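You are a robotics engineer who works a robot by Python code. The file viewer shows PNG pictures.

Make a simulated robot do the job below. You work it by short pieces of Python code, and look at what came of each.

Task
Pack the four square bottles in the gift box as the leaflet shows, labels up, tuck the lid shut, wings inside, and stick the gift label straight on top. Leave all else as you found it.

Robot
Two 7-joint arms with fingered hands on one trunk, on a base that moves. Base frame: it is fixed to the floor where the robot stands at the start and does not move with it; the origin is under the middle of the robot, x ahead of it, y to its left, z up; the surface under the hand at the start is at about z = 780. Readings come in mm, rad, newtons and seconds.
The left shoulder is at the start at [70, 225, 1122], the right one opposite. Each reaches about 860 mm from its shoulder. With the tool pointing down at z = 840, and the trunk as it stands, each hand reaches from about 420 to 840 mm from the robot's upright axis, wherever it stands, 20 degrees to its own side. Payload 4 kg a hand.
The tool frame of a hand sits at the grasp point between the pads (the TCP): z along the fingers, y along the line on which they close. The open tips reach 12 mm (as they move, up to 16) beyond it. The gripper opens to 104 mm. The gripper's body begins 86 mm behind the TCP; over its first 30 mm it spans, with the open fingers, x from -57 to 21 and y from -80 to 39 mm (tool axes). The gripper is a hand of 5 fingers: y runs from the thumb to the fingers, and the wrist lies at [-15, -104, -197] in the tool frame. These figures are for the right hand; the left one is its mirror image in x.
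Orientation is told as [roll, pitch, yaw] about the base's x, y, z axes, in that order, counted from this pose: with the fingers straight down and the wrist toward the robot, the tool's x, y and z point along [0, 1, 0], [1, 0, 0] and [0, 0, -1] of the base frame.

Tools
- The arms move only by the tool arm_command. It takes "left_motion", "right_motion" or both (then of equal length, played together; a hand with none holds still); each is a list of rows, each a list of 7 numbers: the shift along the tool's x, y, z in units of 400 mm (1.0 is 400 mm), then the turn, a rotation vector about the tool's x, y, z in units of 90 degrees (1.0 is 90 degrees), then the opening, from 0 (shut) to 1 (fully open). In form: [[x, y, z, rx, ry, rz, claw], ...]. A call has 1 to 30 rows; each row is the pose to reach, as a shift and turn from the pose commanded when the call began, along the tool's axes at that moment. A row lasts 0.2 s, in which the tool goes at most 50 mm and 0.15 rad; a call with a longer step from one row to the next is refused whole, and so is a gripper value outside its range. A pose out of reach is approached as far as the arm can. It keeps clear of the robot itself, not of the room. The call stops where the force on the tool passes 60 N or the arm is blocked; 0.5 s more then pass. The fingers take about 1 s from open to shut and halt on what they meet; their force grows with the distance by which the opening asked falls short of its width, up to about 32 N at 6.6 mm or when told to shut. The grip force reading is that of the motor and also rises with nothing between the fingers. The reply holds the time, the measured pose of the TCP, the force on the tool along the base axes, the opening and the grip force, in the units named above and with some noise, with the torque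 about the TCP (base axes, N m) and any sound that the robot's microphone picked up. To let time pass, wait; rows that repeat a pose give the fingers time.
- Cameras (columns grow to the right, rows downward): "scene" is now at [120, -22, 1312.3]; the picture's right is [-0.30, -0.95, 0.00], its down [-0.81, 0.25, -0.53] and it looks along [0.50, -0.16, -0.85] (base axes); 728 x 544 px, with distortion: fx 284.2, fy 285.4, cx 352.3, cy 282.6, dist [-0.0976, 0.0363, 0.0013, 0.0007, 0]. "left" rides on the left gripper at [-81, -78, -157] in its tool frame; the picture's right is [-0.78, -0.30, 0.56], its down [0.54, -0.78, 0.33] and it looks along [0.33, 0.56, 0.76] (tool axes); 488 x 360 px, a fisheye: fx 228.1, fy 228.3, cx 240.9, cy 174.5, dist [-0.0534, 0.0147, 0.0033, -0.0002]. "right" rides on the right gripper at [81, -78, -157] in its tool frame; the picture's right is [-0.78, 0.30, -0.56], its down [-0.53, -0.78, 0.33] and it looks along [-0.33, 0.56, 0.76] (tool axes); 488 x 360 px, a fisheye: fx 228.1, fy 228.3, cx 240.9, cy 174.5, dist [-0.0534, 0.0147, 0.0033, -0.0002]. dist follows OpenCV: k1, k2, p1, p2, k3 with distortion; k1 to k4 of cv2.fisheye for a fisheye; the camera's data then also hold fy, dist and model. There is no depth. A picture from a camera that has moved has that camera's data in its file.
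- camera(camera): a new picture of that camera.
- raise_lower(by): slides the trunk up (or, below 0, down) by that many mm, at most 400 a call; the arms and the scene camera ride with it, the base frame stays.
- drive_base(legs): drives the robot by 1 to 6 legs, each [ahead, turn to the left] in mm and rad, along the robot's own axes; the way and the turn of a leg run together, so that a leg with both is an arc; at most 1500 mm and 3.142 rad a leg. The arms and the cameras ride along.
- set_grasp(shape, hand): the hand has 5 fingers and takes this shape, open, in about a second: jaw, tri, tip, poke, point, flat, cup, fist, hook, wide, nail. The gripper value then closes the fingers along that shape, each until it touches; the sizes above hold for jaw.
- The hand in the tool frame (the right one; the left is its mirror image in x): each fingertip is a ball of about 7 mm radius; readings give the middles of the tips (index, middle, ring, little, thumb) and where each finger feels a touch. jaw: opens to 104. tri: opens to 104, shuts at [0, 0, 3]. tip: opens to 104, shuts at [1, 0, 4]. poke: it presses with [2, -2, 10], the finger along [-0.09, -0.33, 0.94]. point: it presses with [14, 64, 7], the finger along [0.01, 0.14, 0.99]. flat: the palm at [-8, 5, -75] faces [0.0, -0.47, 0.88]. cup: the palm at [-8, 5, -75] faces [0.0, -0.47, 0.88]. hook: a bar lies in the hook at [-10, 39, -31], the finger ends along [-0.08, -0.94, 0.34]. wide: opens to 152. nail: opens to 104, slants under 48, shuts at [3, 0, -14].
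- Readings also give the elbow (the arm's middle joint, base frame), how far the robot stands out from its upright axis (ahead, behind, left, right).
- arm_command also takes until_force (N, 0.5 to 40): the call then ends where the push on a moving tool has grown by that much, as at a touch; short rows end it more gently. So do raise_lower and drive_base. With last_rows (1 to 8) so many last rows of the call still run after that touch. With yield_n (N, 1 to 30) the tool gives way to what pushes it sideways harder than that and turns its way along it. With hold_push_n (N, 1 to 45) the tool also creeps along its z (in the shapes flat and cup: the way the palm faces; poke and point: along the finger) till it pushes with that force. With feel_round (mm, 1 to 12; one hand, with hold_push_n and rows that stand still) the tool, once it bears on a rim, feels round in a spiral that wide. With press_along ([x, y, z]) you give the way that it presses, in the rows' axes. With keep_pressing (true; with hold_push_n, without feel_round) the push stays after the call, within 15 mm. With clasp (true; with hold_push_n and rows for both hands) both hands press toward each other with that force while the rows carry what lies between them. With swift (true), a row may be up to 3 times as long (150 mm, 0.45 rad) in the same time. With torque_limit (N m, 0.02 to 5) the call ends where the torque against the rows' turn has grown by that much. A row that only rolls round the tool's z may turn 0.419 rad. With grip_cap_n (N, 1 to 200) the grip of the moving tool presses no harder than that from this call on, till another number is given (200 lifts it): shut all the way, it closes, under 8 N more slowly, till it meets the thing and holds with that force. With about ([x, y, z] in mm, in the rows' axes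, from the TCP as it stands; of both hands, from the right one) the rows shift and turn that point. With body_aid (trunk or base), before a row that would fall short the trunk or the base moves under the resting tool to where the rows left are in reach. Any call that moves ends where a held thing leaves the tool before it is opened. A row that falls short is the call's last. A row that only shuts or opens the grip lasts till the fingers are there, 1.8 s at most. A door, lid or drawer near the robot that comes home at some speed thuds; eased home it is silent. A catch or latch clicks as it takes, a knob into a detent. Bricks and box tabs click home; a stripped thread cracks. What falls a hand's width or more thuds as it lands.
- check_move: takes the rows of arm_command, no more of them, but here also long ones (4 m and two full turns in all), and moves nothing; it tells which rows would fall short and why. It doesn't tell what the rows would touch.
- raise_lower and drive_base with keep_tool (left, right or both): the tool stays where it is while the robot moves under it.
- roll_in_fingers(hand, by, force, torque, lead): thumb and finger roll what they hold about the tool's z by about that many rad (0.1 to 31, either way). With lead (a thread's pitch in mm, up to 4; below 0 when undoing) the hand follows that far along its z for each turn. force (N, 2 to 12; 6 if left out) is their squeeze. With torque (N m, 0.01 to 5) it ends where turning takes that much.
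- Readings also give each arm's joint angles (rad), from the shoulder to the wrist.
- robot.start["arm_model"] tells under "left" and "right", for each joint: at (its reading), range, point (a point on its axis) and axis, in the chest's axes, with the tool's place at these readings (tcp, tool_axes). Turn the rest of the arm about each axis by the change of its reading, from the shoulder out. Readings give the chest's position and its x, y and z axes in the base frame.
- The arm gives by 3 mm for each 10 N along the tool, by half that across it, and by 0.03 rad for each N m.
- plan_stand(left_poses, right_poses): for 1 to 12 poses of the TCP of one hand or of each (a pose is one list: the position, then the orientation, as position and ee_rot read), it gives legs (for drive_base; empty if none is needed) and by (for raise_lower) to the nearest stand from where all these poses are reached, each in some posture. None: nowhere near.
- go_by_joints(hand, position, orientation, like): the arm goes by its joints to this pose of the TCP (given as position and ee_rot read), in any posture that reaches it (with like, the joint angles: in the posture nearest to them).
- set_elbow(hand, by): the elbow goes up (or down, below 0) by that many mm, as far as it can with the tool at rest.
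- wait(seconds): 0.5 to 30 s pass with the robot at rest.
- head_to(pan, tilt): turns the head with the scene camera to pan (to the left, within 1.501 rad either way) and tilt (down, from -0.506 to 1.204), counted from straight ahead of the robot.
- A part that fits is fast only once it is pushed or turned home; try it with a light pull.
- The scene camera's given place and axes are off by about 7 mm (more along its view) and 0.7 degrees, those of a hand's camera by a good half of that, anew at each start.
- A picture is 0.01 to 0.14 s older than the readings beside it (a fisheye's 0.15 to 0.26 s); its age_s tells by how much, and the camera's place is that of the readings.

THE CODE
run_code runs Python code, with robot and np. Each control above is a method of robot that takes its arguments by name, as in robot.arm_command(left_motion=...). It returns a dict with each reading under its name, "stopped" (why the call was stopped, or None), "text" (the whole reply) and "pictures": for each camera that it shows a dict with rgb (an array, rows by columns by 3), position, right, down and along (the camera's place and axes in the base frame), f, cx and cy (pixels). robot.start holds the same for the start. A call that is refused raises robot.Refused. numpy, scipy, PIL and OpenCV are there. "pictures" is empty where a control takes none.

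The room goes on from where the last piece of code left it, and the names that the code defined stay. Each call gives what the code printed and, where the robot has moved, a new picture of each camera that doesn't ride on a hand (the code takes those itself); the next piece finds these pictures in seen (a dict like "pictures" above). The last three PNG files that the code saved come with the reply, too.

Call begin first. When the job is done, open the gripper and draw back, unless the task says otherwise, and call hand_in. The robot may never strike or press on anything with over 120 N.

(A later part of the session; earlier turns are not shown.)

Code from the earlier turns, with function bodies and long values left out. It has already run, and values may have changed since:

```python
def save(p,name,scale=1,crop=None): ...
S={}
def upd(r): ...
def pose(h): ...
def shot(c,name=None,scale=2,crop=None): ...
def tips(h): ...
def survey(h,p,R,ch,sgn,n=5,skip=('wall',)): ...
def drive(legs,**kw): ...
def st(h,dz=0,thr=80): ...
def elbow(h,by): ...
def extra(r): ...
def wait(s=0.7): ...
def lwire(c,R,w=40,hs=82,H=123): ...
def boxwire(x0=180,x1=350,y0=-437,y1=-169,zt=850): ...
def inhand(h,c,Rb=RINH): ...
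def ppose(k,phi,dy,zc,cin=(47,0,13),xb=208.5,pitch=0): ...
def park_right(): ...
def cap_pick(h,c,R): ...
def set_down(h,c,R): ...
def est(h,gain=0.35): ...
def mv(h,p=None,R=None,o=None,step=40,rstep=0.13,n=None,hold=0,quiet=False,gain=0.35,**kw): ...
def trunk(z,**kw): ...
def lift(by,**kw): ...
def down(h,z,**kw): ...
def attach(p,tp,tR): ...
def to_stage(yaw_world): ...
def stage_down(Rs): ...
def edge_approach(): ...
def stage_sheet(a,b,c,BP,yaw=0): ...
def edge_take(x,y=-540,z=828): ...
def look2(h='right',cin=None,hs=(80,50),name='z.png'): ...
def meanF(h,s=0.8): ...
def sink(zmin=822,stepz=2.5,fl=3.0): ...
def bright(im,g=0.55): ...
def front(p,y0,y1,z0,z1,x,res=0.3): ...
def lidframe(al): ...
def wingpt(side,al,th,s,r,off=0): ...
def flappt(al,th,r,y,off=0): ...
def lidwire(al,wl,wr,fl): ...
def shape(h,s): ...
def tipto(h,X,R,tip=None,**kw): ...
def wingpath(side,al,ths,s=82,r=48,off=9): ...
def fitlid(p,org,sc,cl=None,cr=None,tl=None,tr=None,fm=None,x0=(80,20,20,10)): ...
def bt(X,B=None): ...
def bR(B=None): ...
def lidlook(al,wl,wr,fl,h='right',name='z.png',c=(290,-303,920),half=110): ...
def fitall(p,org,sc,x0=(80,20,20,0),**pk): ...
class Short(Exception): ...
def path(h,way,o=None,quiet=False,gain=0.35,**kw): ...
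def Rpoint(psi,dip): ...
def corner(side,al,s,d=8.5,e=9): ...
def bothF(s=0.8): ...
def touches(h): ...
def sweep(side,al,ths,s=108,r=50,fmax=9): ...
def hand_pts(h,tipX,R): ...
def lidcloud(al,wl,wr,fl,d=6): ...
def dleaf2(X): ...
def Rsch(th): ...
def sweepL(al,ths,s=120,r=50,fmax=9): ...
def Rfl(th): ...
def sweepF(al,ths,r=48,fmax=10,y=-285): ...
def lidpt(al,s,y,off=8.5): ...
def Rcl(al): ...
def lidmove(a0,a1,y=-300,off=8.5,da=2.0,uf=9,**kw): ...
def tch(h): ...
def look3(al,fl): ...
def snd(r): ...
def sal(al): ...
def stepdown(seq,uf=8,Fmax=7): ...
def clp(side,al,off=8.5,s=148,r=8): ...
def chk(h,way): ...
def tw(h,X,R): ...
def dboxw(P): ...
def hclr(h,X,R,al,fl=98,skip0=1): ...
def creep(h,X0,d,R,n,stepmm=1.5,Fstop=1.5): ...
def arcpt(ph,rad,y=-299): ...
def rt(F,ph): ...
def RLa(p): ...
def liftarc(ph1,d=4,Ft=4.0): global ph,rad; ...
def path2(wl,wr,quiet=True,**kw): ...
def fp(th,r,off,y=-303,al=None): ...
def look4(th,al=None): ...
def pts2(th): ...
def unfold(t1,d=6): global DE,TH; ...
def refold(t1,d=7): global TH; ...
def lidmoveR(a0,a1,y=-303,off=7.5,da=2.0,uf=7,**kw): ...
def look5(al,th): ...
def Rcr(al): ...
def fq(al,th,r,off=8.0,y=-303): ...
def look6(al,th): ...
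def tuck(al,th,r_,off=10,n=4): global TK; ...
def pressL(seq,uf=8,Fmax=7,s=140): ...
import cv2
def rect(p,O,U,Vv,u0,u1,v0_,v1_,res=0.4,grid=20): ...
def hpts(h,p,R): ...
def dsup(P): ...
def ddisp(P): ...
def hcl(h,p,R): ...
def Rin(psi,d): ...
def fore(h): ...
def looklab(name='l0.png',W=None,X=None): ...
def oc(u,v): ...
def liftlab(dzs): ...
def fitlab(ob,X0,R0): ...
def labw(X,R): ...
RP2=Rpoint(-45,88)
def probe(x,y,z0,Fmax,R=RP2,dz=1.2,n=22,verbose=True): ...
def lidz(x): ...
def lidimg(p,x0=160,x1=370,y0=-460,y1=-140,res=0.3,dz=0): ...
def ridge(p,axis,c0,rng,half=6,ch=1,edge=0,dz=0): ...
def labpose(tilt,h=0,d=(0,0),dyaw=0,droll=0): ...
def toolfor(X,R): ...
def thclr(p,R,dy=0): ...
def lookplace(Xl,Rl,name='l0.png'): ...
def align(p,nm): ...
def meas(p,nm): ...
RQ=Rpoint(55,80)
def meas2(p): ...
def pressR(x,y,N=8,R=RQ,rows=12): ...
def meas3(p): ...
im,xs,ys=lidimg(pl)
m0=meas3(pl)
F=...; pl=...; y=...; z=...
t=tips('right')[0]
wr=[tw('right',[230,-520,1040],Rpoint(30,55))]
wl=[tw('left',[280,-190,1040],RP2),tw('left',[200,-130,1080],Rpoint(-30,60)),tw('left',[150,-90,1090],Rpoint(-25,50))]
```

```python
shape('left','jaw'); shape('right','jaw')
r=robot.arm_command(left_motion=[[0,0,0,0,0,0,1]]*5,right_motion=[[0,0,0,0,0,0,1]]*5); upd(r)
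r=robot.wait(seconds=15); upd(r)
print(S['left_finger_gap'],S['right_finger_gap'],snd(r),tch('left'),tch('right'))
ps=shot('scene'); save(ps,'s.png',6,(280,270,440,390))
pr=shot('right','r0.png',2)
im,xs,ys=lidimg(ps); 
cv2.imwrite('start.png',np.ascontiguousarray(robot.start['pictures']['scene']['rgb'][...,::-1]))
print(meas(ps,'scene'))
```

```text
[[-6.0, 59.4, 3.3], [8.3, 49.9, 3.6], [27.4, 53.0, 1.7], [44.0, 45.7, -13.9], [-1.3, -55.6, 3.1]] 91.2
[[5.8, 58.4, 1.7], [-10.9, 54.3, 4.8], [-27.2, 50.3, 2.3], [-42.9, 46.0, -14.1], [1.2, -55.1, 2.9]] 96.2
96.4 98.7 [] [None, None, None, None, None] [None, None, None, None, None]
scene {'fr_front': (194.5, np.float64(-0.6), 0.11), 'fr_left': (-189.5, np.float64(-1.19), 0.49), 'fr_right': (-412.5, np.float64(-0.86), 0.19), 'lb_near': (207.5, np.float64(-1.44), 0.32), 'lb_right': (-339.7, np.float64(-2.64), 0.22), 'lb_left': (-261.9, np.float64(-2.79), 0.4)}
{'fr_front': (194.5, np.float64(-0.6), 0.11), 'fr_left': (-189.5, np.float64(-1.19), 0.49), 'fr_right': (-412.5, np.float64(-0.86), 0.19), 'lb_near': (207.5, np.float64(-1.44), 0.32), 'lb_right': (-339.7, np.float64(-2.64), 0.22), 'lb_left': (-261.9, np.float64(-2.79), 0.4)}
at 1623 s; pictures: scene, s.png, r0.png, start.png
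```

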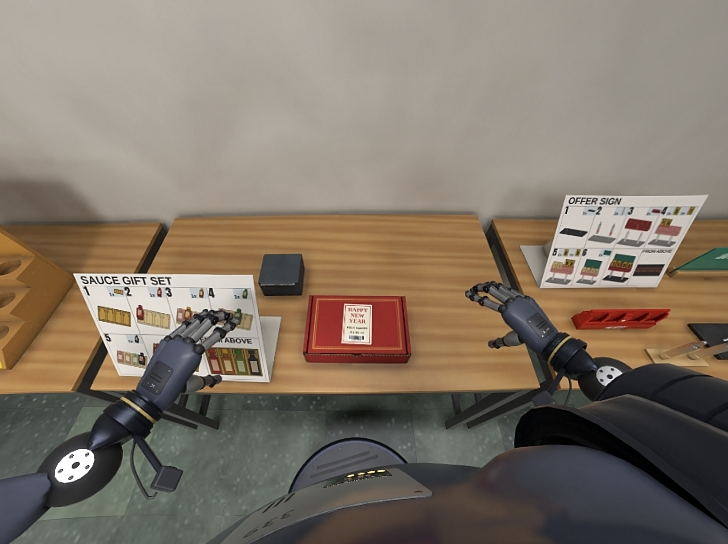

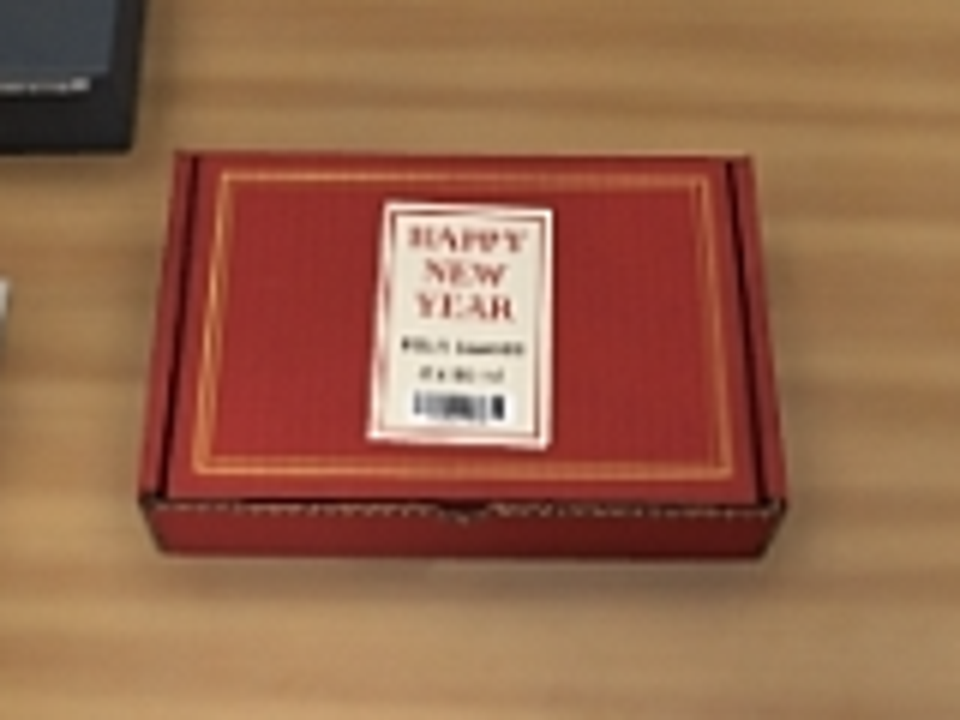

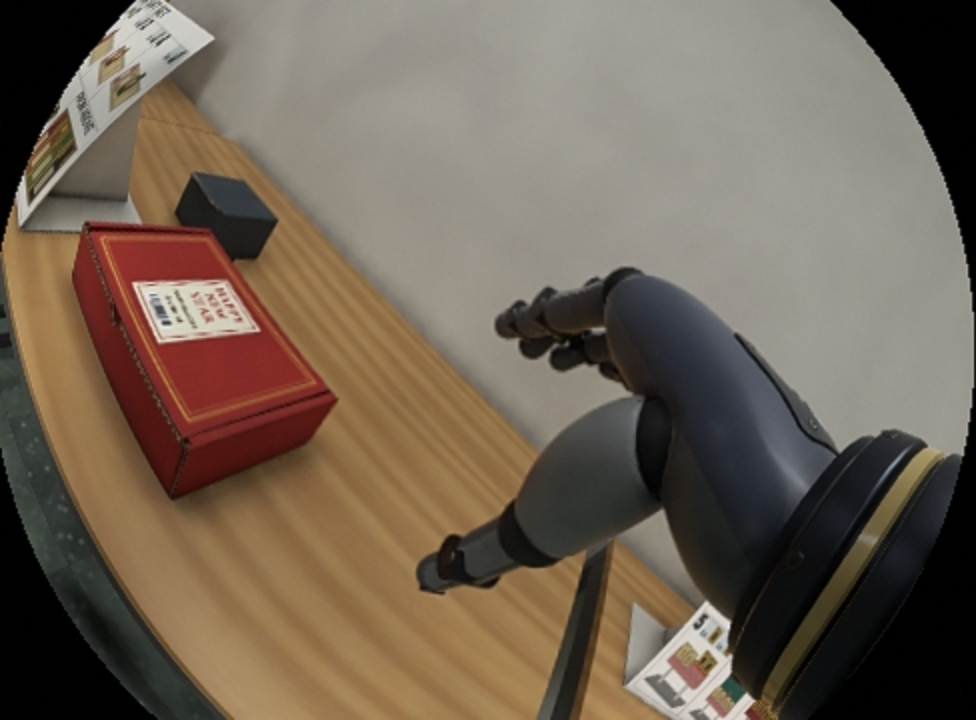

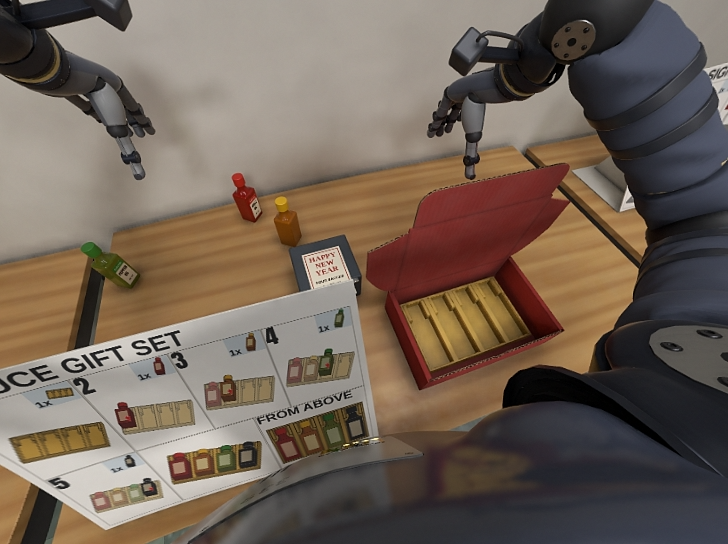

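Request:
hand_in()

```text
Handed in.
```

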